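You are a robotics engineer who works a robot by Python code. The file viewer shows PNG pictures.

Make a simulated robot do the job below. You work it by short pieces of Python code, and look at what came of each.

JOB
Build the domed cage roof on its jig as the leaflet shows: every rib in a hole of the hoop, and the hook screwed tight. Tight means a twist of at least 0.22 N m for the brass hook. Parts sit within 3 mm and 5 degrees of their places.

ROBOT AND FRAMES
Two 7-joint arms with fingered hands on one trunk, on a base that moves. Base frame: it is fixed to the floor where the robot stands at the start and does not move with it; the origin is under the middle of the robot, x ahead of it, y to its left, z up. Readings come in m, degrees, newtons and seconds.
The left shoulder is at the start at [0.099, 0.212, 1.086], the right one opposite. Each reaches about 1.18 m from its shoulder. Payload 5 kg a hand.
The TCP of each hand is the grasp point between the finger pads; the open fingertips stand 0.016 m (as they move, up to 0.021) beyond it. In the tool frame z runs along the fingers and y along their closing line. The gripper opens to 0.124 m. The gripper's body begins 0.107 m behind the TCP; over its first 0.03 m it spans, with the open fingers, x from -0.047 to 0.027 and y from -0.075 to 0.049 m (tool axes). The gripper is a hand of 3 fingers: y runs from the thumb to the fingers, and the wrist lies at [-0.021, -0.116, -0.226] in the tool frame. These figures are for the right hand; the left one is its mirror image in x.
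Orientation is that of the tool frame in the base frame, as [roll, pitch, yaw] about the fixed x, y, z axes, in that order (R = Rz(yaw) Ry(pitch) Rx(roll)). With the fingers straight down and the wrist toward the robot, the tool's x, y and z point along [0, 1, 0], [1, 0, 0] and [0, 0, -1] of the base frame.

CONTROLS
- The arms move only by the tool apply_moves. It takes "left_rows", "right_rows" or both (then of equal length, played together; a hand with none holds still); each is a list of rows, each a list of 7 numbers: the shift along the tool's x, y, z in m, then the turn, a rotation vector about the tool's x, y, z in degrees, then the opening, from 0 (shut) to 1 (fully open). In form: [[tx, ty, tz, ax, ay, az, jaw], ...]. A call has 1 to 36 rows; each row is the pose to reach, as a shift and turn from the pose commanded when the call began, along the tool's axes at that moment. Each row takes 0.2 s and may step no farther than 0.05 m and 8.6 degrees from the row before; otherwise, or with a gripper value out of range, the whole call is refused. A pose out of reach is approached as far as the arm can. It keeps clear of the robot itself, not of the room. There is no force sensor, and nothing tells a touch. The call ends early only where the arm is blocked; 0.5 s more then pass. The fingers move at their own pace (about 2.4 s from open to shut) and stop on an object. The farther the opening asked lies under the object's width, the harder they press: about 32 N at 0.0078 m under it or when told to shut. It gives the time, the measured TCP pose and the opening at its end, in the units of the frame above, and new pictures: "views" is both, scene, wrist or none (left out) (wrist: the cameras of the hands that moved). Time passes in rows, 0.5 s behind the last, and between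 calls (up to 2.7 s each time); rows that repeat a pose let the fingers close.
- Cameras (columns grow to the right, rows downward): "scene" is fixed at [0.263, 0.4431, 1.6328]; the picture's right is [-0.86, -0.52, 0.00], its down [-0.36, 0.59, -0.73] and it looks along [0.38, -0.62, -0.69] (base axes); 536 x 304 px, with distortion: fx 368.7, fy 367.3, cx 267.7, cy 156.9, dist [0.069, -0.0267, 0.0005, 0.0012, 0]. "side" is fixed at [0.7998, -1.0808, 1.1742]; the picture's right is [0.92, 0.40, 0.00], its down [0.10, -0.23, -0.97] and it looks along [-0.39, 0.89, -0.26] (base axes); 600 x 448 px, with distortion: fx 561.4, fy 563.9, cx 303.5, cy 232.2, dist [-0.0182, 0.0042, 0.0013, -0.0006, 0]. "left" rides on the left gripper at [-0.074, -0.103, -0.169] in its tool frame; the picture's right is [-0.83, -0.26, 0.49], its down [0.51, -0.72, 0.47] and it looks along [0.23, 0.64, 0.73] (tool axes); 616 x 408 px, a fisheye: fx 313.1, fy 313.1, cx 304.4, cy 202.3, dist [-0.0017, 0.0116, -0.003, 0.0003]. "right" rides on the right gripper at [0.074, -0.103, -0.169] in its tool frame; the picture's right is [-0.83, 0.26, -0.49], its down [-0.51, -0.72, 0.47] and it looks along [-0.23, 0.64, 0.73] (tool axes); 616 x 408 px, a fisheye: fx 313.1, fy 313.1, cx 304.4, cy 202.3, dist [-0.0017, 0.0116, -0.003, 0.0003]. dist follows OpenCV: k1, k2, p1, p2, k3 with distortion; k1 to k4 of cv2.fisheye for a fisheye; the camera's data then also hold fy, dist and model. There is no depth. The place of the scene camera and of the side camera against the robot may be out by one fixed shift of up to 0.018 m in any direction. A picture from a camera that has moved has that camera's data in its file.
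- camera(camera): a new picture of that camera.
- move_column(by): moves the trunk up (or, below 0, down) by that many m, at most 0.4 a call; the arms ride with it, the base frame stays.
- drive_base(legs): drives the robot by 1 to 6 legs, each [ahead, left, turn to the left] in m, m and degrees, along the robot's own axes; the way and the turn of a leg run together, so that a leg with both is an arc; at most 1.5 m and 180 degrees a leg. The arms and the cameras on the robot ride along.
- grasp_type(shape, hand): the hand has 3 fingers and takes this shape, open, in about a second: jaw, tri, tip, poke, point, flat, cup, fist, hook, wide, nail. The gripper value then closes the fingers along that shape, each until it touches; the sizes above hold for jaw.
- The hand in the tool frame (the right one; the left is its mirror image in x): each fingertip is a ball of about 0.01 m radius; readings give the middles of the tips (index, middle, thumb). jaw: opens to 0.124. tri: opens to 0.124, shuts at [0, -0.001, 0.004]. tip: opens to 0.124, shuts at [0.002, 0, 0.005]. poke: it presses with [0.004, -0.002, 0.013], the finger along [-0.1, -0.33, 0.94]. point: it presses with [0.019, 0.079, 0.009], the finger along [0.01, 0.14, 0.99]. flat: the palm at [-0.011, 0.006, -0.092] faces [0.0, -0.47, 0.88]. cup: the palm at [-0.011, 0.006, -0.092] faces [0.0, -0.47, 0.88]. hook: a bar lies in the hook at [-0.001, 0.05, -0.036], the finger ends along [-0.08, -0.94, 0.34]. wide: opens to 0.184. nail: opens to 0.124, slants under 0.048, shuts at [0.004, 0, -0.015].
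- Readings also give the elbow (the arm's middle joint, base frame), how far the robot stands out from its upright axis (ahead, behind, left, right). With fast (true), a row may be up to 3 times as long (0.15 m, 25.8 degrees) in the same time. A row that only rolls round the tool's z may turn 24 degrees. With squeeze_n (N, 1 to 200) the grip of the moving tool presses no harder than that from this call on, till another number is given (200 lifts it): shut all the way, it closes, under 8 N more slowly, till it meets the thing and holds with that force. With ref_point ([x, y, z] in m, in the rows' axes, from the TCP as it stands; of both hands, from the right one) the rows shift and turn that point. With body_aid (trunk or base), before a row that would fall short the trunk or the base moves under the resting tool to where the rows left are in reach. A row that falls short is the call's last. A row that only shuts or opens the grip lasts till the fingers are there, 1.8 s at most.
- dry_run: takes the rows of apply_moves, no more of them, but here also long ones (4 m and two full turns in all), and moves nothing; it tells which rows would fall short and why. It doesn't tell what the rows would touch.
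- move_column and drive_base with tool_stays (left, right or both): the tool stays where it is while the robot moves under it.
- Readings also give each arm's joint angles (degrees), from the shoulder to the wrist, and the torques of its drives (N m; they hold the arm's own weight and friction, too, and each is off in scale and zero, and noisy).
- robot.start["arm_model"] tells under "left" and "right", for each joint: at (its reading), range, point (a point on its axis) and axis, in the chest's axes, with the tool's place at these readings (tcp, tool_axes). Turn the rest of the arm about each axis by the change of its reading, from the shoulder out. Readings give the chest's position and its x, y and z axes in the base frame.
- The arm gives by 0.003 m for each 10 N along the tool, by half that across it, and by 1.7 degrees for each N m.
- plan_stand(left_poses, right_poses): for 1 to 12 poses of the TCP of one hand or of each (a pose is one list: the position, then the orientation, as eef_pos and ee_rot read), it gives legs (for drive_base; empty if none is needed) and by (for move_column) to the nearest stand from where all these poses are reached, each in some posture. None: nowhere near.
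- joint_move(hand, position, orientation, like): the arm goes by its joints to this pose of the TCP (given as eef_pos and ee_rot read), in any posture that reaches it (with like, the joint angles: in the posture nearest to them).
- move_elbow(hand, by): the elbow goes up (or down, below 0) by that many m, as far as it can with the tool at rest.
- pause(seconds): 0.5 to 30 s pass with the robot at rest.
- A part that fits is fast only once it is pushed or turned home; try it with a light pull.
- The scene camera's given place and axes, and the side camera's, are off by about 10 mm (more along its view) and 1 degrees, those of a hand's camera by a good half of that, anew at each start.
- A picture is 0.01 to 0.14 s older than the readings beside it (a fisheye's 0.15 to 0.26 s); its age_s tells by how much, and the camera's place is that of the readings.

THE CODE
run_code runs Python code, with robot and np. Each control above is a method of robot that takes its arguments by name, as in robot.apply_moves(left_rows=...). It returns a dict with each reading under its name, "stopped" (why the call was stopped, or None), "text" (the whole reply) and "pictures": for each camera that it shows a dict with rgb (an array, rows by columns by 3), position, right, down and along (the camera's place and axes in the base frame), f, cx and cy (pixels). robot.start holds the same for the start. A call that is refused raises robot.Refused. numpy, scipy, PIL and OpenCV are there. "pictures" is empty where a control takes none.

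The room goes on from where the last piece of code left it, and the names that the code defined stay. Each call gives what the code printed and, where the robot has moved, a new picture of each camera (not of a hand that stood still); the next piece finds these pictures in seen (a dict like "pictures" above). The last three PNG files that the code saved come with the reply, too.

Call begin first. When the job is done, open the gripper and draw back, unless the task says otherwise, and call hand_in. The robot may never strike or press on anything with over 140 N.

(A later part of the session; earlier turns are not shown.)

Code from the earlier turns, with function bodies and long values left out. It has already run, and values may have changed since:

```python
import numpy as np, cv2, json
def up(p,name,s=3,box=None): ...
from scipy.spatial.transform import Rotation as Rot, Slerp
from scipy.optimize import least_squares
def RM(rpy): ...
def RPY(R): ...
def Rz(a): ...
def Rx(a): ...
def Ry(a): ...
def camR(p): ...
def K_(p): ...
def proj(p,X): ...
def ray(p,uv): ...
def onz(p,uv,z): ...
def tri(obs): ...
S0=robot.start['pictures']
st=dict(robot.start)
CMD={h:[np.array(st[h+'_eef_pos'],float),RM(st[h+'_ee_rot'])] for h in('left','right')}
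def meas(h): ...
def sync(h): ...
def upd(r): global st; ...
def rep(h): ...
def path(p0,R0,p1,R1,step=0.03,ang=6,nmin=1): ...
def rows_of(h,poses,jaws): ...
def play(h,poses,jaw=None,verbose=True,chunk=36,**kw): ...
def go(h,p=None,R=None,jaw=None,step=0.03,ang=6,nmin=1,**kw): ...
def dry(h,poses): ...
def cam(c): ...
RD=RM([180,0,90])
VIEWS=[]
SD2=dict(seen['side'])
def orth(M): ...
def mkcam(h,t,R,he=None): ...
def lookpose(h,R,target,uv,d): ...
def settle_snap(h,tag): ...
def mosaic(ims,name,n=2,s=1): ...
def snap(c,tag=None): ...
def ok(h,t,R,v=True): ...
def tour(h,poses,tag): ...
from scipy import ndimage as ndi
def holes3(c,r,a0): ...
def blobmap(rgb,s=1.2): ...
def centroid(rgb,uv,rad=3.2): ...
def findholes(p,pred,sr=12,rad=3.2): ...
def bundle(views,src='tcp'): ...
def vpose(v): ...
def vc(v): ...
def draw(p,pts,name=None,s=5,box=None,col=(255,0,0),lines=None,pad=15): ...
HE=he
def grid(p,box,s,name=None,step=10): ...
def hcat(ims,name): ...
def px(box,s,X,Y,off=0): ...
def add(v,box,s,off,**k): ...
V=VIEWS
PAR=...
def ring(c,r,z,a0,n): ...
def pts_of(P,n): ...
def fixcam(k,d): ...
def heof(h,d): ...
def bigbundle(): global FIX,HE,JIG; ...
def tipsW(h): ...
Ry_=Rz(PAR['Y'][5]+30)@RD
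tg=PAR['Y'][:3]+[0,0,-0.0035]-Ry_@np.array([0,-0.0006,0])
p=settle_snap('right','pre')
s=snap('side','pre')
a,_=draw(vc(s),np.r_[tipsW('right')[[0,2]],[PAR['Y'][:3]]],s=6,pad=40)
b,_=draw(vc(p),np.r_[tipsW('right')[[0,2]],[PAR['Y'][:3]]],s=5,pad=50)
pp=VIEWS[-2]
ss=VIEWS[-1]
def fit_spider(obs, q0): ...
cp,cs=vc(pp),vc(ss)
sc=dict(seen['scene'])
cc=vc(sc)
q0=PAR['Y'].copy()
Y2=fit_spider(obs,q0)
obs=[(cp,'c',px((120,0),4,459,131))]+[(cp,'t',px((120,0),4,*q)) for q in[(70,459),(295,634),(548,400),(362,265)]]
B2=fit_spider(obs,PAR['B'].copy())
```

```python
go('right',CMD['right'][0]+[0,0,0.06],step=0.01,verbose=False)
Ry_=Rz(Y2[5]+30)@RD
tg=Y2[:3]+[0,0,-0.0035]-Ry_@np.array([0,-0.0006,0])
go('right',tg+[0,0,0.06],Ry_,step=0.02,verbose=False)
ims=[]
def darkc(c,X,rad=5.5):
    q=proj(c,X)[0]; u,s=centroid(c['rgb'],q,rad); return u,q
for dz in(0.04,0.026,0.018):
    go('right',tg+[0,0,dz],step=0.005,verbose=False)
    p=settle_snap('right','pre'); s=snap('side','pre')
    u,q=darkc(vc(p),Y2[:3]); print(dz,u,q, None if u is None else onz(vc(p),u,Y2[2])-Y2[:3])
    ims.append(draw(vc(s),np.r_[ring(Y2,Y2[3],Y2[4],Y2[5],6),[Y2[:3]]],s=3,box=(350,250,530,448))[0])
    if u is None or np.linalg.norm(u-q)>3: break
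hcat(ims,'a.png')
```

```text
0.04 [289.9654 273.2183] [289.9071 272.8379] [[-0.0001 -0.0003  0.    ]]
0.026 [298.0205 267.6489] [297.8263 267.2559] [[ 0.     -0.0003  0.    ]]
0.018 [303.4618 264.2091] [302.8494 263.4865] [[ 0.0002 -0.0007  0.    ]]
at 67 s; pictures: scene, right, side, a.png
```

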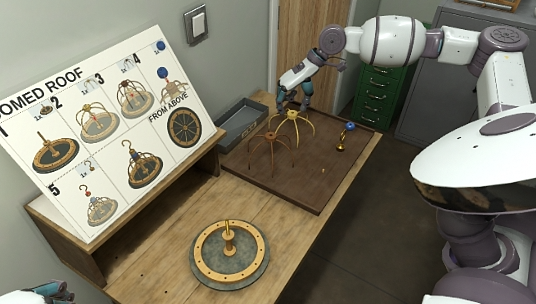

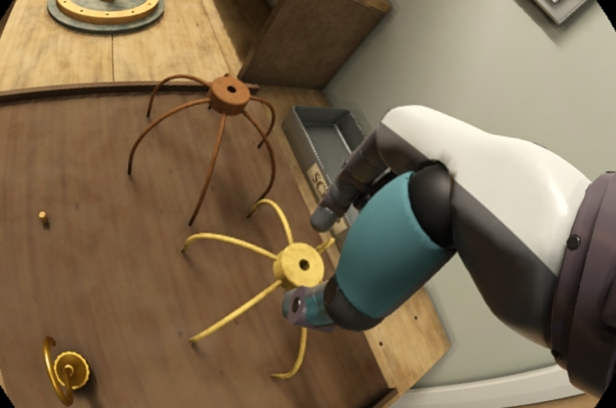

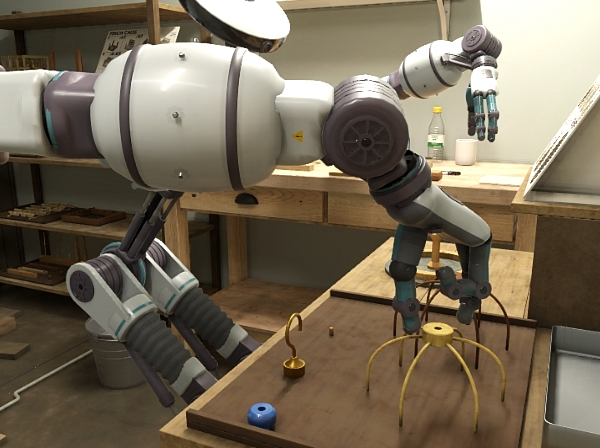

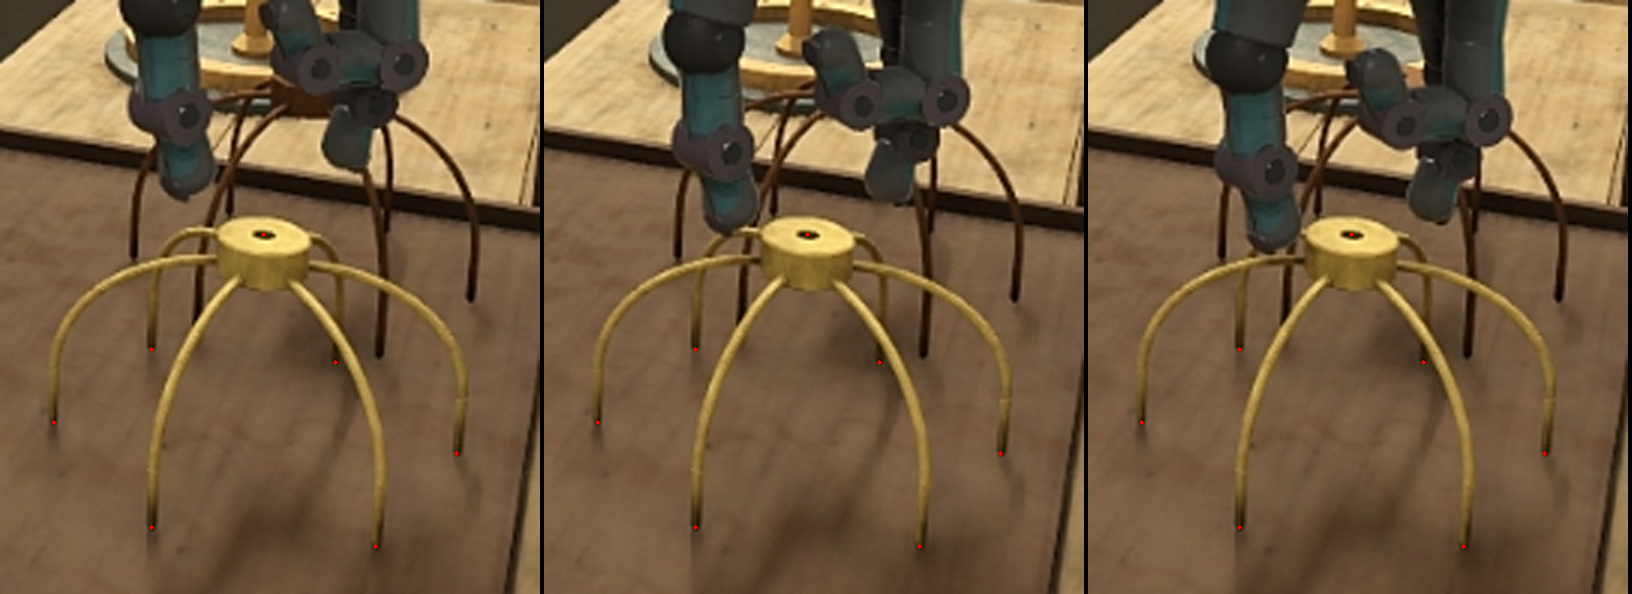

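```python
ims=[]
for dz in(0.012,0.006,0.0):
    go('right',tg+[0,0,dz],step=0.003,verbose=False)
    p=settle_snap('right','pre'); s=snap('side','pre')
    u,q=darkc(vc(p),Y2[:3]); print(dz,u,q, None if u is None else onz(vc(p),u,Y2[2])-Y2[:3])
    ims.append(draw(vc(s),np.r_[ring(Y2,Y2[3],Y2[4],Y2[5],6),[Y2[:3]]],s=3,box=(350,250,530,448))[0])
    if u is None or np.linalg.norm(u-q)>3: break
hcat(ims,'a.png'); rep('right')
draw(vc(p),np.r_[tipsW('right')[[0,2]],[Y2[:3]]],'b.png',s=6,pad=50)
```

```text
0.012 [307.6099 261.3527] [307.6208 261.1897] [[-0.0001 -0.0001  0.    ]]
0.006 [311.891  258.8077] [311.4887 258.5335] [[ 0.0002 -0.0003  0.    ]]
0.0 [316.397  255.6124] [316.1844 256.5137] [[0.0005 0.0005 0.    ]]
right t 71.0 pos [ 0.6927 -0.4531  0.895 ] rot [-179.8, 0.0, 134.1] gap 0.0514 err mm [ 0.3  1.2 -0.9] deg [-0.1  0.1 -0.1] stopped None
    q [-17.7, 100.4, 50.8, 103.4, 112.3, -52.4, -29.1] tau [26.43, 21.51, 18.56, -0.31, 0.53, 0.75, -0.19] elbow [0.2022, -0.6767, 1.1495]
at 71 s; pictures: scene, right, side, a.png, b.png
```

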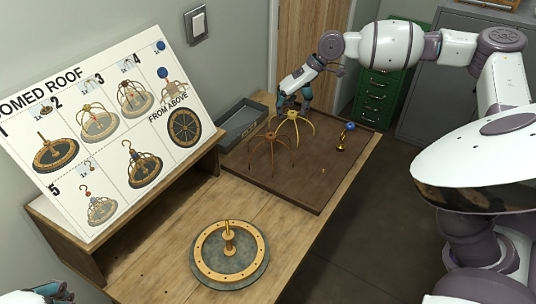

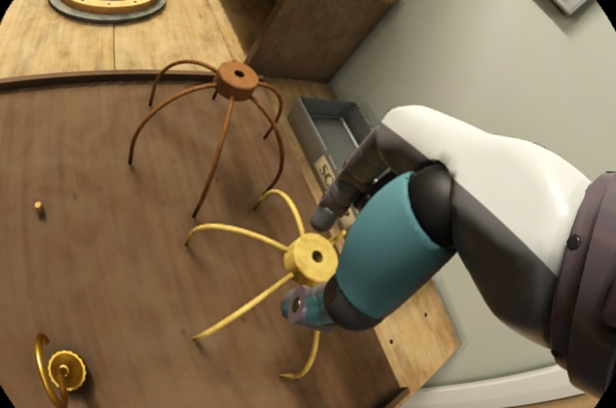

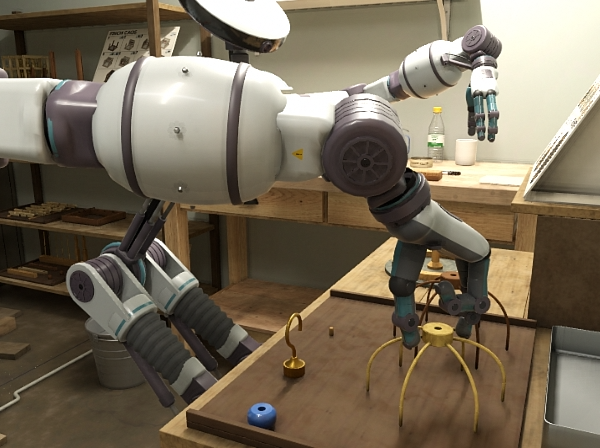

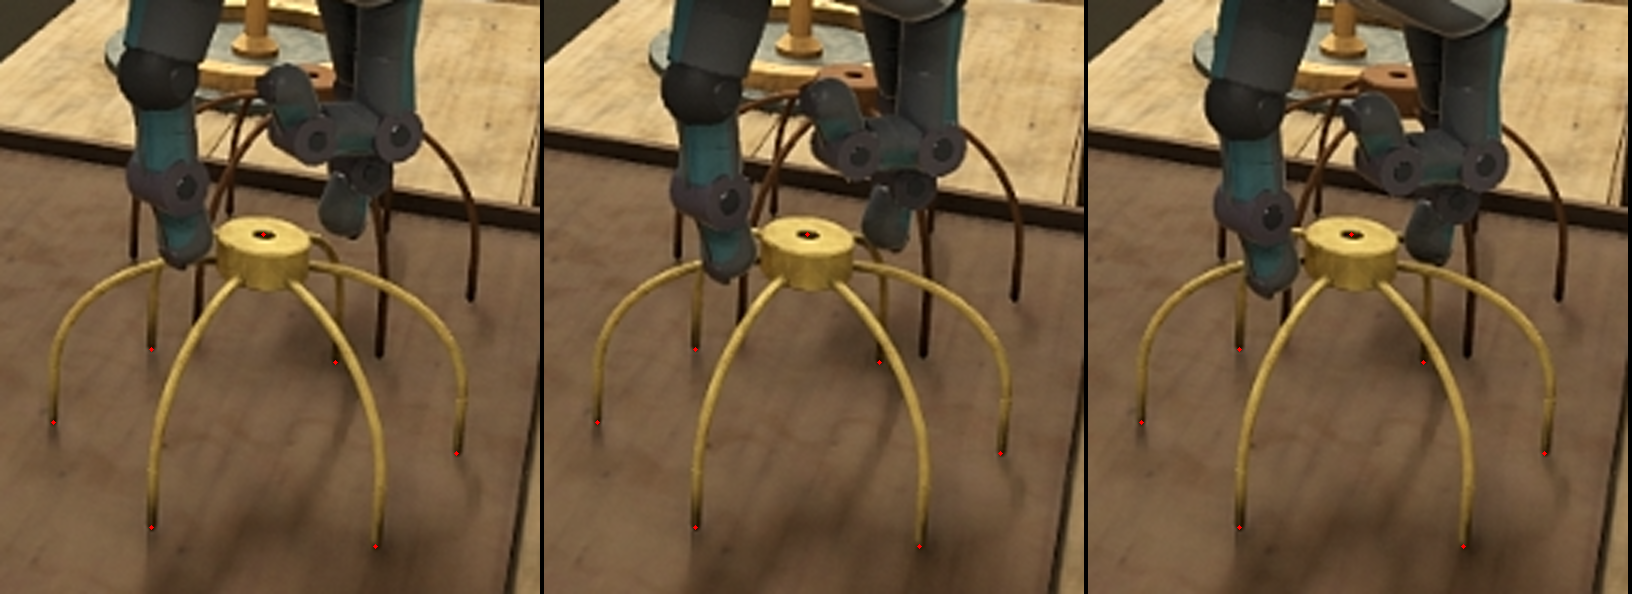

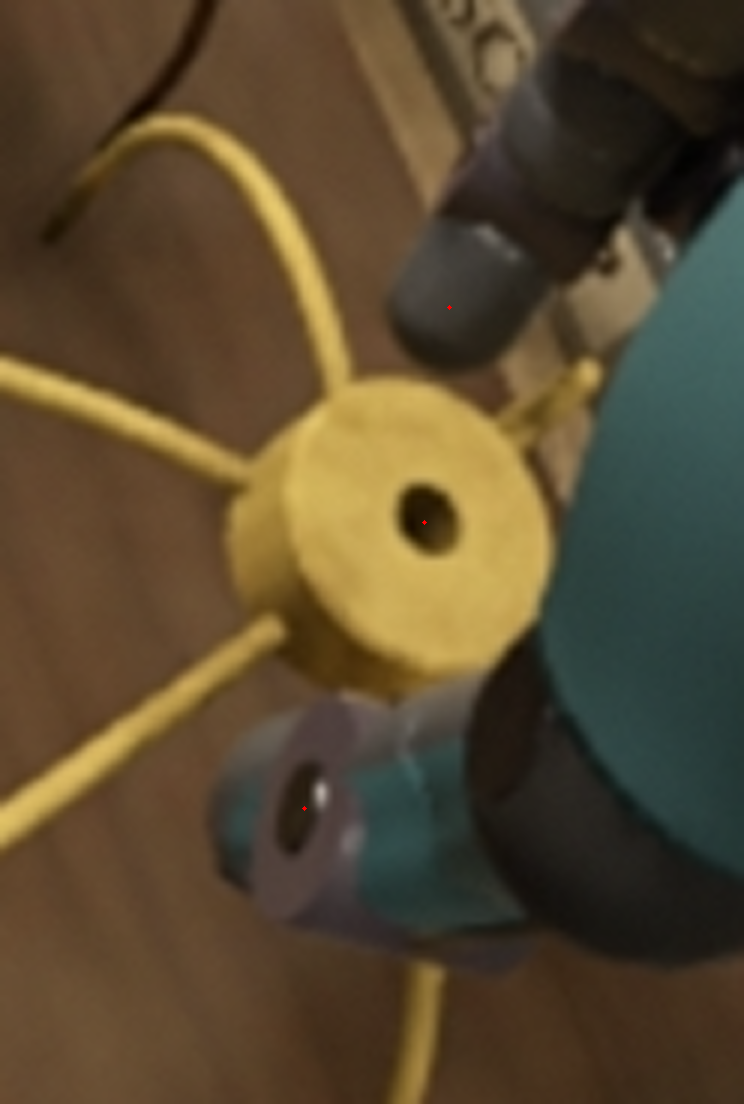

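```python
PRE_Y=p
hold=lambda h,n:[(CMD[h][0],CMD[h][1])]*n
play('right',hold('right',3),jaw=[0.36,0.32,0.30],squeeze_n=6)
print(st['right_fingertips'])
play('right',hold('right',3),jaw=0.0,squeeze_n=6)
print(st['right_fingertips'])
play('right',hold('right',3),jaw=0.0,squeeze_n=18)
print(st['right_fingertips'])
p=settle_snap('right','held'); s=snap('side','pre')
a=draw(vc(s),np.r_[ring(Y2,Y2[3],Y2[4],Y2[5],6),[Y2[:3]]],s=4,box=(350,250,530,448))[0]
b=draw(vc(p),np.r_[ring(Y2,Y2[3],Y2[4],Y2[5],6),[Y2[:3]]],s=4)[0]
hcat([a,b],'a.png')
```

```text
right t 72.8 pos [ 0.6927 -0.4531  0.895 ] rot [-179.8, 0.0, 134.1] gap 0.0384 err mm [ 0.3  1.2 -0.9] deg [-0.1  0.1 -0.1] stopped None
    q [-17.7, 100.4, 50.8, 103.4, 112.4, -52.4, -29.1] tau [25.22, 20.96, 18.72, -0.33, 0.68, 0.43, 0.04] elbow [0.2022, -0.6767, 1.1495]
[[0.0004, 0.0282, 0.0049], [-0.0137, -0.0034, -0.0577], [-0.0004, -0.0288, 0.0033]]
right t 74.3 pos [ 0.6927 -0.4531  0.8951] rot [-179.8, 0.0, 134.1] gap 0.0296 err mm [ 0.3  1.2 -0.8] deg [-0.1  0.1 -0.1] stopped None
    q [-17.7, 100.5, 50.8, 103.4, 112.3, -52.4, -29.1] tau [25.42, 20.05, 17.26, -0.3, 0.42, 0.87, 0.09] elbow [0.2022, -0.6767, 1.1495]
[[0.0027, 0.0227, 0.0053], [-0.0126, -0.0041, -0.0672], [0.0, -0.026, 0.0039]]
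right t 75.1 pos [ 0.6927 -0.4531  0.8949] rot [-179.9, 0.0, 134.1] gap 0.0277 err mm [ 0.3  1.2 -1. ] deg [-0.1  0.1 -0.1] stopped None
    q [-17.7, 100.4, 50.8, 103.4, 112.4, -52.4, -29.1] tau [25.88, 20.81, 18.86, -0.84, 0.6, 0.71, -0.15] elbow [0.2022, -0.6767, 1.1495]
[[0.0027, 0.0227, 0.0053], [-0.0126, -0.0031, -0.0711], [0.0005, -0.0253, 0.0034]]
at 76 s; pictures: scene, right, side, a.png
```

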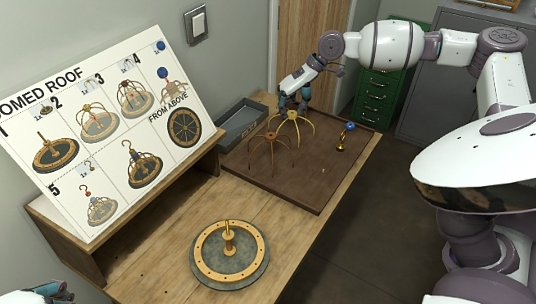

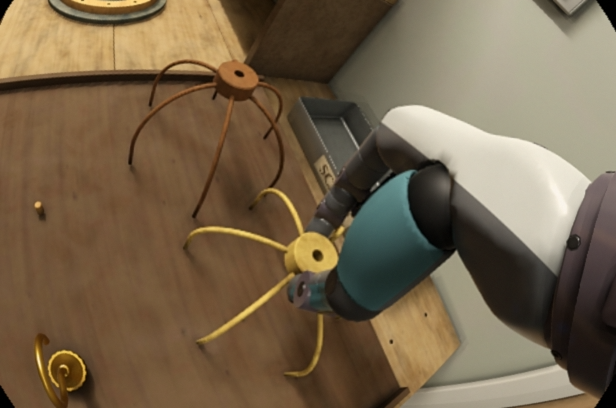

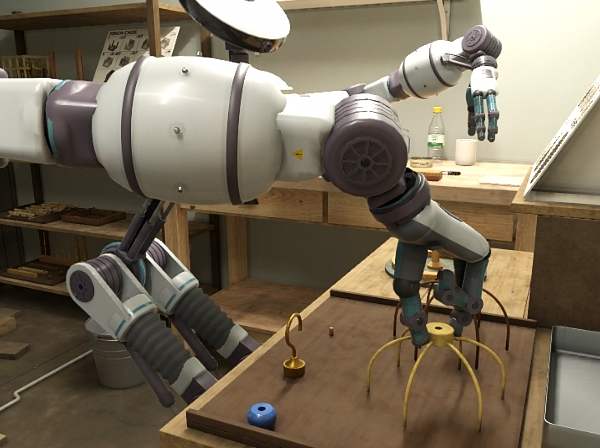

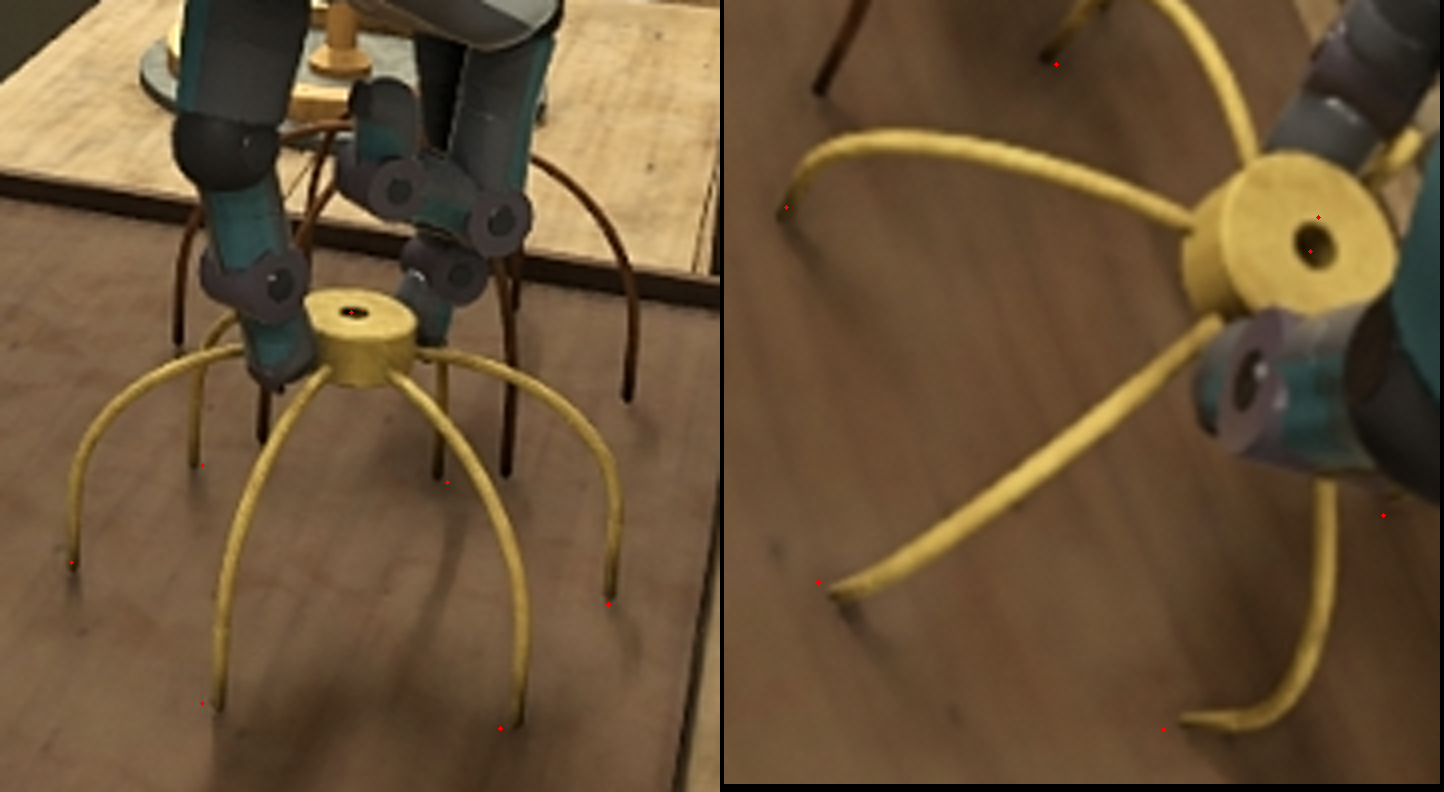

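```python
go('right',CMD['right'][0]+[0,0,0.025],step=0.005)
HY=settle_snap('right','held'); HYs=snap('side','held')
# model: origin at hub top centre, z up, ribs at 60k
def ribpts(m,n=24,th0=16,straight=5):
    R_,z0,H,zt=m['R'],m['z0'],m['H'],m['zt']
    th=np.radians(np.linspace(th0,90,n)); r=np.r_[R_*np.sin(th),np.full(straight,R_)]; z=np.r_[z0+H*np.cos(th),np.linspace(z0,zt+0.004,straight+1)[1:]]
    return np.array([np.c_[r*np.cos(a),r*np.sin(a),z] for a in np.radians(60*np.arange(6))])
MY=dict(R=0.081,z0=-0.066,H=0.058,zt=-0.0897); MB=dict(R=0.081,z0=-0.082,H=0.074,zt=-0.1058)
def feat(rgb,kind):
    f=rgb.astype(float)
    if kind=='Y': return (f[...,1]-f[...,2])/(f.sum(2)+60)
    return (f[...,0]-f[...,2])/(f.sum(2)+30)
def ridge(c,W,kind,sr=4,rw=0.0019,mincon=0.035,mask=None):
    F=feat(c['rgb'],kind); out=[]; s=np.arange(-12,12.01,0.25)
    for k in range(len(W)):
        q=proj(c,W[k]); tg_=np.gradient(q,axis=0); L=np.linalg.norm(tg_,axis=1); d3=np.linalg.norm(np.gradient(W[k],axis=0),axis=1)
        for i in range(len(q)):
            dist=np.linalg.norm(W[k][i]-c['position']); sc=c['f']/dist
            if L[i]<0.35*d3[i]*sc: continue
            if not(8<q[i,0]<F.shape[1]-8 and 8<q[i,1]<F.shape[0]-8): continue
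            if mask is not None and mask(q[i]): continue
            t=tg_[i]/L[i]; n=np.array([-t[1],t[0]]); w=rw*sc
            pr=np.mean([ndi.map_coordinates(F,[q[i,1]+s*n[1]+a*t[1],q[i,0]+s*n[0]+a*t[0]],order=1,mode='nearest') for a in(-1,0,1)],0)
            cand=np.arange(-sr,sr+.01,0.25); I=lambda x:np.interp(x,s,pr)
            ctr=(I(cand-w/2)+I(cand)+I(cand+w/2))/3; sco=ctr-np.maximum(I(cand-w-1.8),I(cand+w+1.8))
            j=sco.argmax()
            if sco[j]<mincon: continue
            c0=cand[j]; pk=ctr[j]; ed=[]
            for sg in(-1,1):
                xs=c0+sg*np.arange(0,w+2.3,0.05); v=I(xs); hl=(pk+I(c0+sg*(w+2.2)))/2; b=np.nonzero(v<hl)[0]
                if len(b): ed.append(xs[b[0]])
            if len(ed)<2 or abs(abs(ed[1]-ed[0])-2*w)>max(2.0,0.8*w): continue
            out.append((k,i,q[i]+n*np.mean(ed),n,abs(ed[1]-ed[0])/sc))
    return out
def poseY(q): return q[:3].copy(),Rz(q[5])
def W_(m,t,R): return ribpts(m)@R.T+t
def fit_profile(m,data,kind):
    for it in range(3):
        ms=[ridge(c,W_(m,t,R),kind,sr=5 if it==0 else 2.5) for c,t,R in data]
        def f(x):
            mm=dict(m,R=x[0],z0=x[1],H=x[2]); res=[]
            for j,((c,t,R),M) in enumerate(zip(data,ms)):
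                W=W_(mm,t,R); q=proj(c,np.array([W[k,i] for k,i,*_ in M]))+x[3+2*j:5+2*j]
                res.append(((q-np.array([a[2] for a in M]))*np.array([a[3] for a in M])).sum(1))
            return np.concatenate(res+[x[3:]*1.0])
        s=least_squares(f,np.r_[m['R'],m['z0'],m['H'],np.zeros(2*len(data))],loss='soft_l1',f_scale=0.4,x_scale='jac'); m=dict(m,R=s.x[0],z0=s.x[1],H=s.x[2])
        print(s.x,[len(M) for M in ms],'rms',s.fun.std(),'width',np.median([a[4] for M in ms for a in M]))
    return m
MY=fit_profile(MY,[(vc(v),*poseY(PAR['Y'])) for v in(V[7],V[8],V[9],SD2)],'Y')
MB=fit_profile(MB,[(vc(v),*poseY(PAR['B'])) for v in(V[9],V[10],V[11],SD2)],'B')
a=draw(vc(SD2),W_(MY,*poseY(PAR['Y'])).reshape(-1,3),s=5,box=(320,260,520,448),lines=list(W_(MB,*poseY(PAR['B']))))[0]
b=draw(vc(V[8]),W_(MY,*poseY(PAR['Y'])).reshape(-1,3),s=5)[0]
hcat([a,b],'a.png')
```

```text
right t 77.2 pos [ 0.6927 -0.4545  0.9199] rot [-179.8, 0.0, 134.1] gap 0.028 err mm [ 0.3 -0.2 -1. ] deg [-0.1  0.1 -0.1] stopped None
    q [-20.7, 100.1, 56.5, 103.0, 111.8, -55.3, -28.0] tau [29.71, 19.22, 19.04, -0.84, 0.49, 0.92, -0.17] elbow [0.2035, -0.677, 1.1536]
[ 0.0808 -0.0624  0.0522  0.0487 -0.0302 -0.1798  0.0773 -0.0367  0.0635 -0.1087 -0.6472] [30, 34, 45, 107] rms 0.4318254620399052 width 0.004751673864398652
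[ 0.0808 -0.0625  0.0519  0.0863 -0.0373 -0.1752  0.051  -0.0735  0.1136 -0.1015 -0.9377] [29, 31, 40, 106] rms 0.2763030420113397 width 0.004733934217604331
[ 0.0808 -0.0625  0.0517  0.0513 -0.0363 -0.168   0.0163 -0.0918  0.1257 -0.1097 -0.9526] [28, 33, 40, 104] rms 0.26620149025448425 width 0.004824596496784055
[ 0.0808 -0.0776  0.0698  0.0351 -0.0824  0.0782 -0.0249 -0.1922  0.1251 -0.001   0.2385] [135, 128, 143, 155] rms 0.8082383067874251 width 0.003608416855775665
[ 0.0807 -0.0773  0.0693  0.0379 -0.041   0.0791 -0.0482 -0.1644  0.0791 -0.0108  0.2021] [132, 126, 145, 150] rms 0.5891014026835077 width 0.0036050168734405165
[ 0.0807 -0.0772  0.0693  0.0329 -0.0309  0.0763 -0.0453 -0.1662  0.0868 -0.0109  0.2117] [130, 126, 143, 150] rms 0.5868348431254129 width 0.003609172188996987
at 78 s; pictures: scene, right, side, a.png
```

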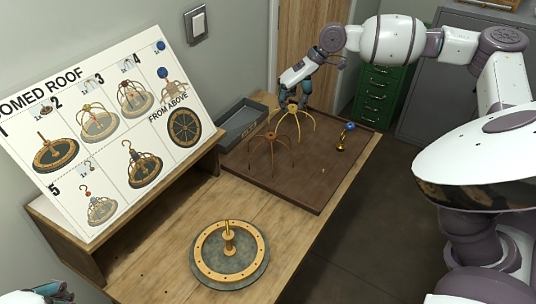

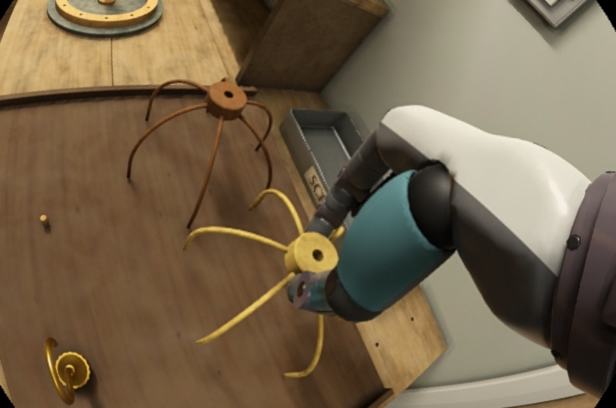

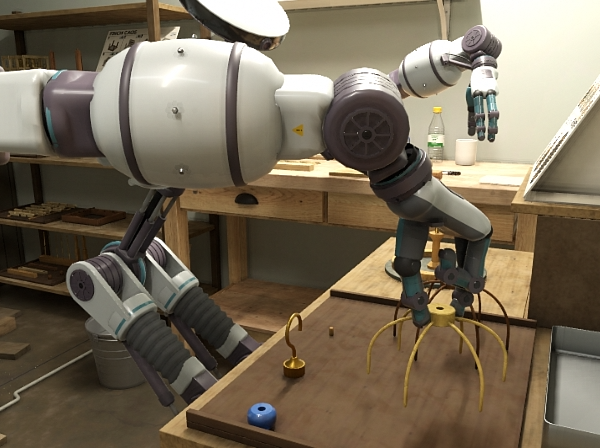

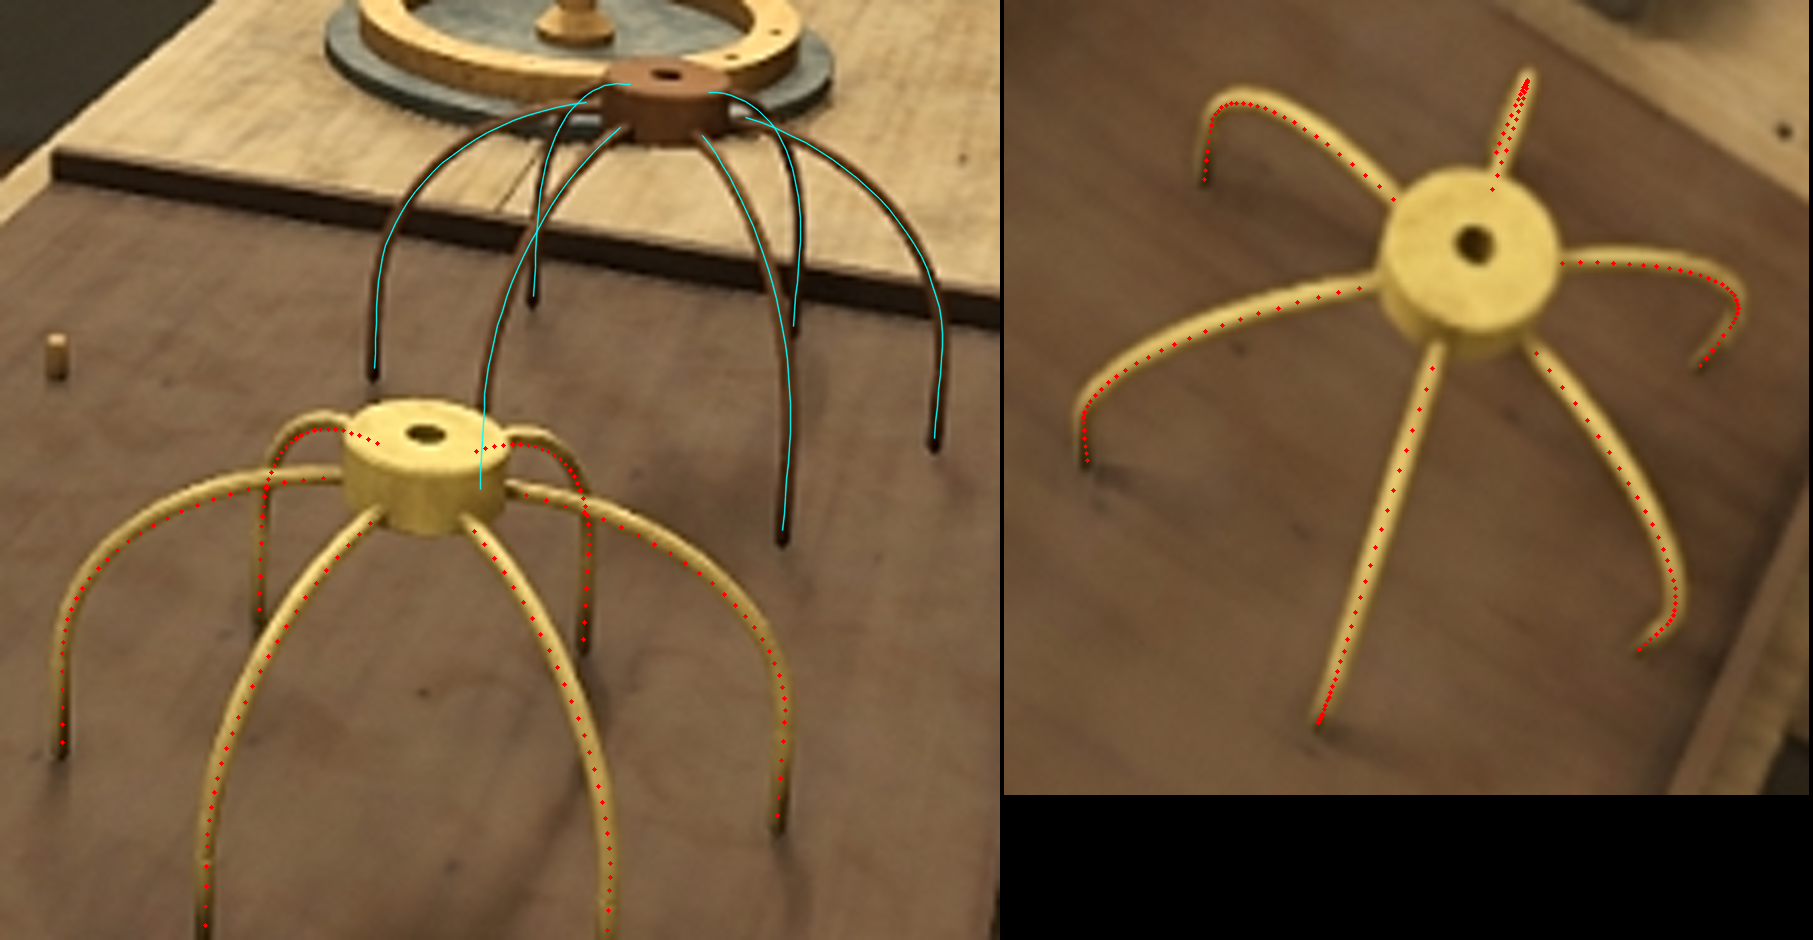

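```python
def feat(rgb,kind):
    f=rgb.astype(float)
    if kind=='Y': return np.sqrt(np.clip(2*f[...,1]-f[...,2]-0.4*f[...,0],1,None))/60
    return (f[...,0]-f[...,2])/(f.sum(2)+30)
MY=fit_profile(dict(R=0.081,z0=-0.0625,H=0.055,zt=-0.0897),[(vc(v),*poseY(PAR['Y'])) for v in(V[7],V[8],V[9],SD2)],'Y')
def fit_pose(m,kind,cams,t,R,pts=(),show=None,sr0=6,masks=None,prior=None):
    # pts: (cam index, model point, uv, weight)
    for it in range(4):
        ms=[ridge(c,W_(m,t,R),kind,sr=[sr0,3,2,2][it],mask=None if masks is None else masks[j]) for j,c in enumerate(cams)]
        M0=ribpts(m)
        def f(x):
            t1=t+x[:3]; R1=Rot.from_rotvec(x[3:6]).as_matrix()@R; res=[]
            for j,(c,M) in enumerate(zip(cams,ms)):
                off=0 if j==0 else x[4+2*j:6+2*j]
                if M:
                    q=proj(c,np.array([M0[k,i] for k,i,*_ in M])@R1.T+t1)+off
                    res.append(((q-np.array([a[2] for a in M]))*np.array([a[3] for a in M])).sum(1))
                for jj,X,uv,w in pts:
                    if jj==j: res.append(w*(proj(c,R1@X+t1)[0]+off-uv))
            return np.concatenate(res+[x[6:]*1.0])
        s=least_squares(f,np.zeros(4+2*len(cams)),loss='soft_l1',f_scale=0.4,x_scale='jac')
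        t=t+s.x[:3]; R=Rot.from_rotvec(s.x[3:6]).as_matrix()@R
    sd=np.sqrt(np.diag(np.linalg.inv(s.jac.T@s.jac)))*0.5
    print('pose',t,RPY(R).round(2),'n',[len(M) for M in ms],'rms',s.fun.std().round(2),'off',s.x[6:].round(1),'sd',(sd[:3]*1000).round(2),np.degrees(sd[3:6]).round(2))
    if show:
        ims=[]
        for j,(c,M) in enumerate(zip(cams,ms)):
            P_=np.r_[W_(m,t,R)[:,::2].reshape(-1,3),ring([0,0],m['R'],m['zt'],0,6)@R.T+t,[t]]
            ims.append(draw(c,P_,s=5,pad=8)[0])
        hcat(ims,show)
    return t,R
def handmask(q): # right camera: thumb and palm
    return q[0]>328 or (285<q[0] and 268<q[1]<318) or (q[0]>305 and q[1]<240)
for v,tq in((PRE_Y,Y2[:3]),):
    c=vc(v); u,_=darkc(c,tq); fit_pose(MY,'Y',[c],tq,Rz(Y2[5]),pts=[(0,np.zeros(3),u,4)],masks=[handmask])
c=vc(HY); t0=Y2[:3]+[0,0,0.025]; u,_=darkc(c,t0); print(u)
t1,R1=fit_pose(MY,'Y',[c],t0,Rz(Y2[5]+3),pts=[(0,np.zeros(3),u,4)],masks=[handmask])
t2,R2=fit_pose(MY,'Y',[c,vc(HYs)],t1,R1,pts=[(0,np.zeros(3),u,4)],masks=[handmask,None],show='a.png')
```

```text
[ 0.0804 -0.0591  0.0509 -0.1639 -0.1119 -0.2776 -0.1224 -0.1879 -0.2927 -0.3096 -0.1664] [123, 129, 111, 91] rms 0.5596910225356581 width 0.004592447147651737
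[ 0.0804 -0.0592  0.051  -0.1596 -0.1567 -0.277  -0.1489 -0.1824 -0.3269 -0.3158 -0.201 ] [120, 131, 112, 91] rms 0.27476113620376613 width 0.00458464937582429
[ 0.0804 -0.0592  0.051  -0.1611 -0.1611 -0.2771 -0.1518 -0.1806 -0.3288 -0.3174 -0.2032] [120, 131, 111, 92] rms 0.2753187865981318 width 0.004578993045386849
pose [ 0.6919 -0.4543  0.9003] [-0.27 -0.07 14.19] n [86] rms 0.31 off [] sd [0.29 0.09 0.31] [0.1  0.25 0.09]
[316.8439 254.2757]
pose [ 0.6921 -0.4544  0.9255] [-0.65  0.44 17.1 ] n [91] rms 0.33 off [] sd [0.31 0.09 0.31] [0.1  0.27 0.09]
pose [ 0.6924 -0.4545  0.9252] [-0.53  0.63 17.1 ] n [90, 87] rms 0.39 off [0.4 0.5] sd [0.26 0.09 0.26] [0.1  0.18 0.08]
at 78 s; pictures: a.png
```

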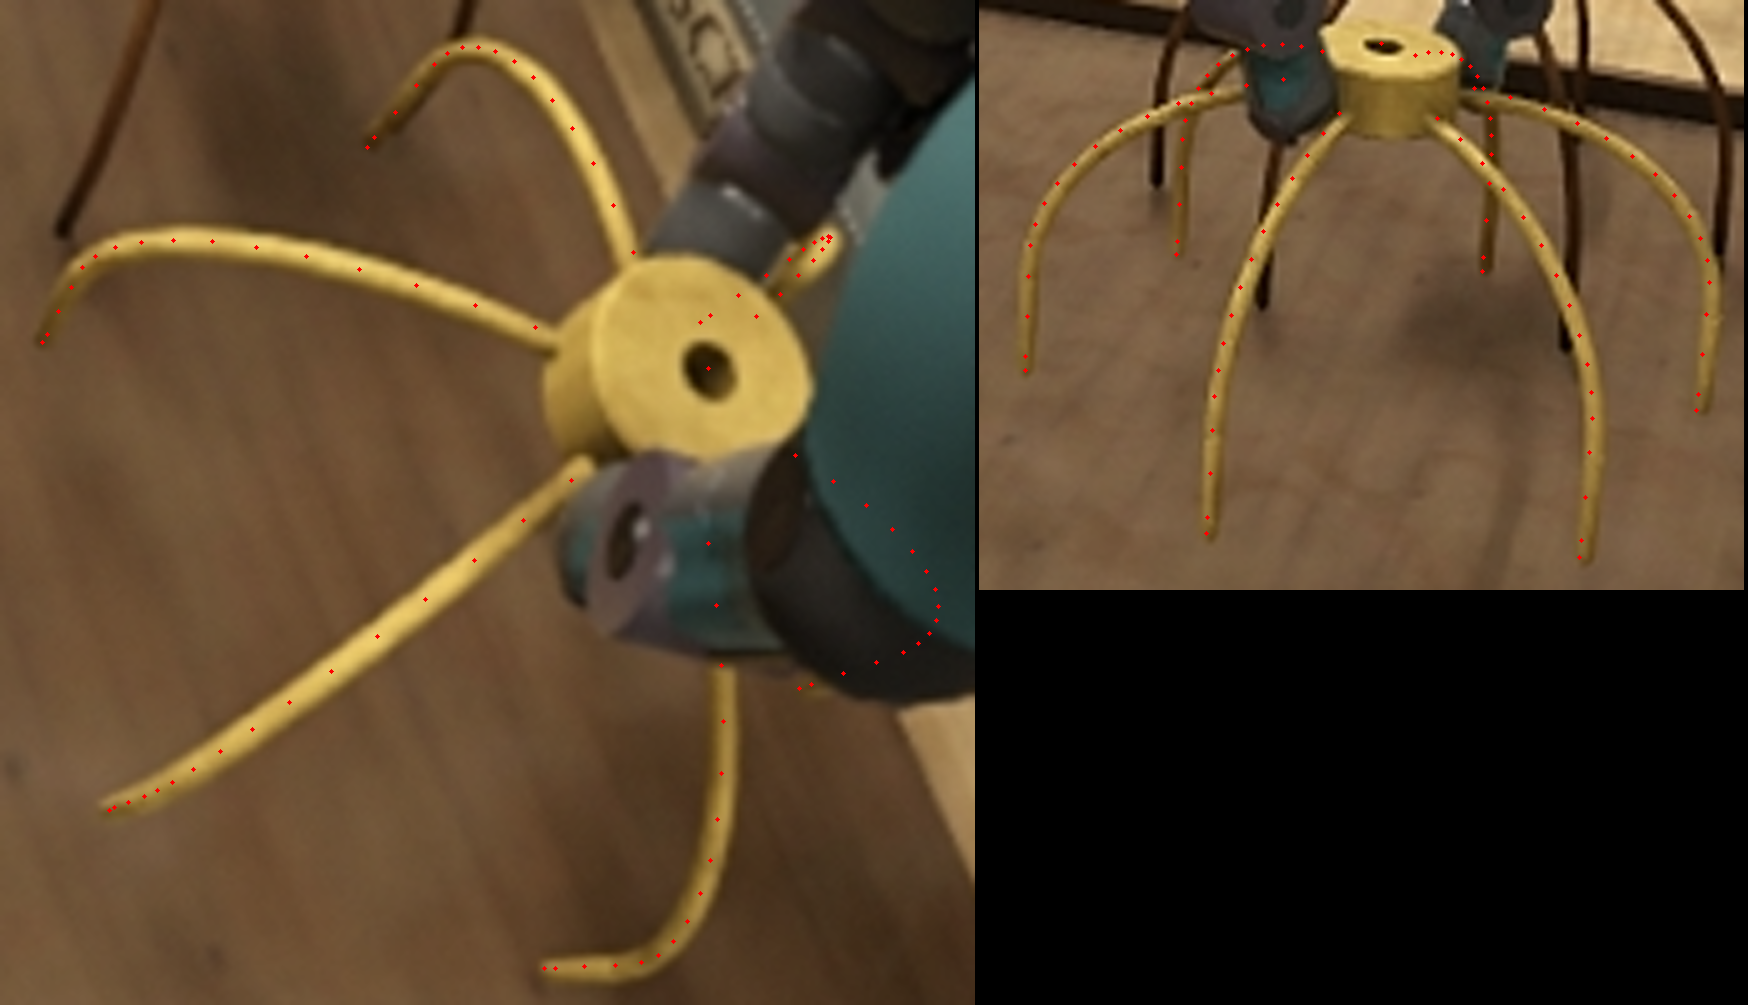

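```python
tp,Rp=vpose(HY)
tY=np.array([0.6923,-0.4545,0.925]); RY=RM([-0.35,0.6,17.1])
INH=(Rp.T@(tY-tp),Rp.T@RY); print(INH[0])
import itertools
box=np.array(list(itertools.product([-0.04,0,0.04],[-0.07,0,0.06],[-0.16,-0.08,-0.005])))
sph=[(b,0.0) for b in box]+[(np.array([0.021,-0.116,-0.226]),0.085),(np.array([-0.074,-0.103,-0.169]),0.035)]
def clear(t,R):
    m=9
    for b,r in sph:
        X=t+R@b
        dt=np.linalg.norm([max(0.42-X[0],0),max(X[1]-0.30,0),max(X[2]-0.805,0)])-r
        ds=np.linalg.norm([max(0.745-X[0],0),max(X[1]-0.28,0)])-r
        dw=0.90-X[0]-r
        dj=np.hypot(X[0]-0.596,X[1]-0.051)-0.12-r
        m=min(m,dt,ds,dw,dj)
    return m
def viewpose(h,cp,target,uv,roll):
    d=np.array(target)-cp; d/=np.linalg.norm(d)
    c=mkcam(h,np.zeros(3),np.eye(3)); v=ray(c,uv)[0]
    R0=Rot.align_vectors([d,[0,0,-1]],[v,c['down']],weights=[1e4,1])[0].as_matrix()
    R=Rot.from_rotvec(d*roll,degrees=True).as_matrix()@R0
    return cp-R@HE[h][0],R
C=[]
for az in(100,115,130):
  for el in(22,30):
    for d in(0.27,0.31):
      cp=np.array([0.596,0.051,0.865])+d*np.array([np.cos(np.radians(az))*np.cos(np.radians(el)),np.sin(np.radians(az))*np.cos(np.radians(el)),np.sin(np.radians(el))])
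      for uv in((440,200),(480,200),(470,150),(420,120)):
        for roll in range(-180,180,20):
            t,R=viewpose('left',cp,[0.596,0.051,0.865],uv,roll); m=clear(t,R)
            if m>0.025: C.append((m,az,el,d,uv,roll,t,R))
print(len(C)); C.sort(key=lambda c:(c[3],-c[0]))
for c in C[:25]: print(np.round(c[0],3),c[1:6],c[6],RPY(c[7]).round(0),'wrist',c[6]+c[7]@[0.021,-0.116,-0.226])
```

```text
[ 0.0003 -0.     -0.0045]
20
0.032 (130, 30, 0.31, (480, 200), -20) [0.5573 0.2323 0.8683] [166.  32.  85.] wrist [0.4008 0.3662 1.0185]
0.032 (115, 30, 0.31, (480, 200), -20) [0.6056 0.2361 0.8683] [166.  32.  70.] wrist [0.4891 0.406  1.0185]
0.032 (100, 30, 0.31, (470, 150), -140) [0.4497 0.1634 0.9279] [-88.  -0. 170.] wrist [0.4708 0.3936 1.0353]
0.032 (130, 30, 0.31, (470, 150), -140) [0.4131 0.0752 0.9279] [ -88.   -0. -160.] wrist [0.3163 0.2851 1.0353]
0.032 (115, 30, 0.31, (470, 150), -140) [0.4256 0.1217 0.9279] [ -88.   -0. -175.] wrist [0.3864 0.3495 1.0353]
0.03 (130, 30, 0.31, (470, 150), -120) [0.409  0.099  0.8917] [ -95.   15. -171.] wrist [0.3213 0.3022 1.0181]
0.029 (100, 22, 0.31, (470, 150), -160) [0.4541 0.1552 0.9486] [-75. -15. 177.] wrist [0.4619 0.4035 1.0057]
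0.029 (130, 22, 0.31, (470, 150), -160) [0.421  0.0703 0.9486] [ -75.  -15. -153.] wrist [0.3036 0.2892 1.0057]
0.029 (115, 22, 0.31, (470, 150), -160) [0.432  0.1149 0.9486] [ -75.  -15. -168.] wrist [0.3752 0.3567 1.0057]
0.028 (130, 30, 0.31, (480, 200), -140) [0.4189 0.088  0.9058] [ -96.   -0. -157.] wrist [0.3159 0.2755 1.0443]
0.028 (115, 30, 0.31, (480, 200), -140) [0.4346 0.1326 0.9058] [ -96.   -0. -172.] wrist [0.3835 0.3403 1.0443]
0.028 (100, 30, 0.31, (480, 200), -140) [0.4612 0.1716 0.9058] [-96.  -0. 173.] wrist [0.4656 0.3855 1.0443]
0.028 (130, 22, 0.31, (470, 150), -140) [0.4084 0.0809 0.9084] [ -80.    3. -160.] wrist [0.3033 0.3006 0.9837]
0.026 (130, 22, 0.31, (480, 200), -160) [0.4217 0.0761 0.9231] [ -84.  -16. -149.] wrist [0.3059 0.2829 1.017 ]
0.026 (115, 22, 0.31, (480, 200), -160) [0.4342 0.1204 0.9231] [ -84.  -16. -164.] wrist [0.3758 0.3501 1.017 ]
0.026 (100, 22, 0.31, (480, 200), -160) [0.4576 0.1599 0.9231] [ -84.  -16. -179.] wrist [0.4607 0.3969 1.017 ]
0.026 (115, 30, 0.31, (470, 150), -20) [0.5871 0.2453 0.8521] [174.  28.  70.] wrist [0.4968 0.4049 1.0291]
0.026 (130, 30, 0.31, (470, 150), -20) [0.5371 0.2363 0.8521] [174.  28.  85.] wrist [0.4086 0.3672 1.0291]
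0.026 (130, 22, 0.31, (480, 200), 0) [0.583  0.2355 0.8775] [147.  22.  67.] wrist [0.4053 0.3828 0.9856]
0.026 (115, 22, 0.31, (480, 200), 0) [0.6312 0.2326 0.8775] [147.  22.  52.] wrist [0.4977 0.4209 0.9856]
at 78 s; pictures: none, as the robot has not moved
```

```python
print('bench corner',tri([(vc(V[16]),(417,95)),(vc(V[17]),(299,62)),(vc(V[15]),(313,30))]))
cp=np.array([0.596,0.051,0.87])+0.315*np.array([np.cos(np.radians(112))*np.cos(np.radians(25)),np.sin(np.radians(112))*np.cos(np.radians(25)),np.sin(np.radians(25))])
tL,RL=viewpose('left',cp,[0.596,0.051,0.87],(475,200),-8); print(tL,RPY(RL),clear(tL,RL))
if ok('left',tL+[0,0.06,0.12],RL) and ok('left',tL,RL):
    r=upd(robot.grasp_type(shape='fist',hand='left')); print(r['left_fingertips'],r['left_finger_gap'])
    go('left',tL+[0,0.06,0.12],RL)
```

```text
bench corner (array([0.7469, 0.4675, 0.9658]), [array([-8.8,  8.1]), array([ 3.4, -4.5]), array([ 2.7, -4.8])])
[0.6284 0.2344 0.8787] [153.8258  27.5558  54.6012] 0.029812564963647176
[[-0.008, -0.0067, -0.065], [0.0137, -0.0094, -0.063], [-0.0275, 0.0256, -0.0237]] 0.0
left t 81.8 pos [0.6277 0.2944 0.9978] rot [153.7, 27.7, 54.7] gap 0.0 err mm [-0.7  0.  -0.9] deg [-0.2 -0.   0.2] stopped None
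    q [114.9, 91.3, -77.4, 123.7, 122.3, -29.6, -3.6] tau [14.45, 7.87, 15.25, -1.8, -0.14, 1.79, 0.13] elbow [0.1203, 0.6914, 1.1067]
at 82 s; pictures: scene, left, side
```

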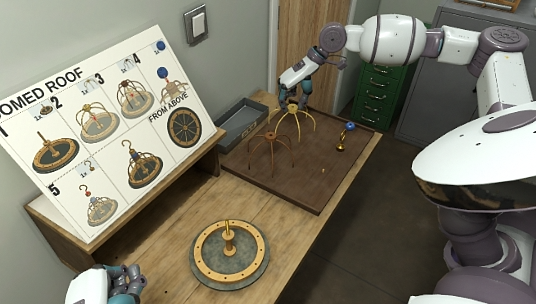

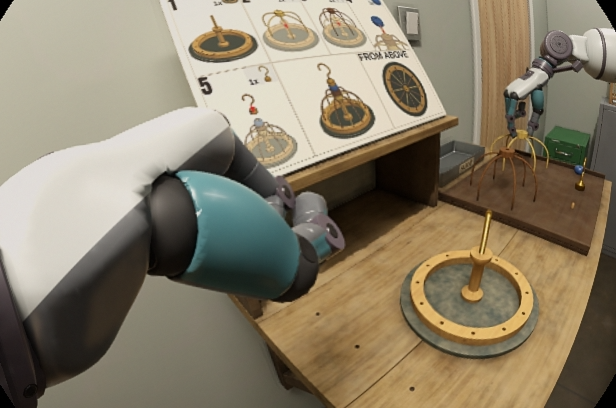

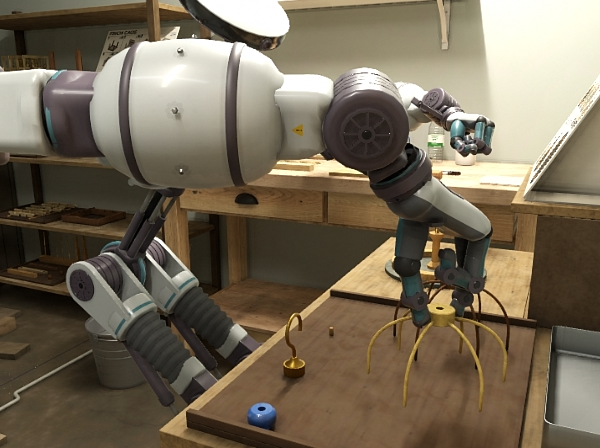

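```python
print(tri([(vc(V[0]),(153,293)),(S0['left'],(111,363)),(vc(V[17]),(299,62)),(vc(V[15]),(313,28))]))
print(tri([(vc(V[0]),(153,293)),(S0['left'],(111,363))]))
hcat([grid(V[0],(40,270,260,408),3),grid(V[16],(230,0,450,130),3),grid(V[17],(150,0,330,130),3)],'a.png')
```

```text
(array([0.7719, 0.5497, 0.9166]), [array([ 0.7, -7.7]), array([-8.4,  1.1]), array([-3.5,  3.3]), array([-4.8,  1.1])])
(array([0.8035, 0.6288, 0.8574]), [array([1.2, 0.8]), array([-1.3, -0.8])])
at 82 s; pictures: a.png
```

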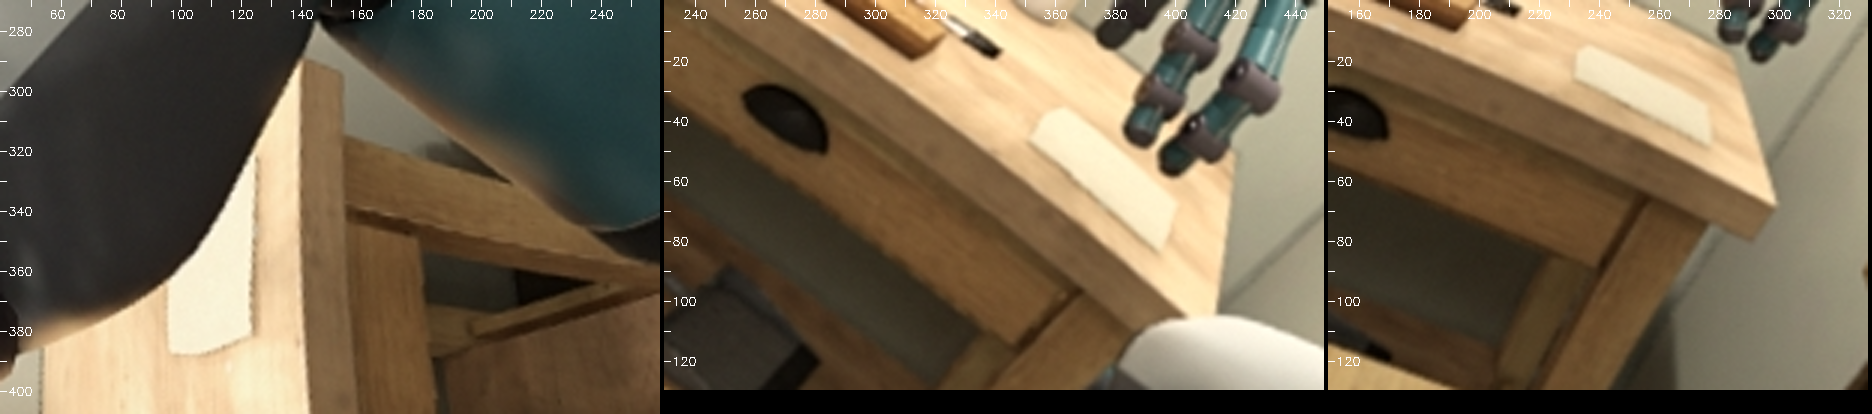

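```python
print(tri([(vc(V[0]),(141,289)),(vc(V[17]),(299,67))]))
print(tri([(vc(V[0]),(154,294)),(vc(V[17]),(291,79))]))
print(tri([(vc(V[0]),(123,381)),(vc(V[17]),(232,25)),(vc(V[16]),(351,47))]))
```

```text
(array([0.8163, 0.6483, 0.8859]), [array([-0.2, -0.5]), array([-0.4,  0.1])])
(array([0.8197, 0.6542, 0.8396]), [array([-0.1, -0.1]), array([-0.1,  0. ])])
(array([0.5985, 0.7387, 0.8847]), [array([0.5, 0.3]), array([-0.2,  0.6]), array([ 0.7, -0.8])])
at 82 s; pictures: none, as the robot has not moved
```

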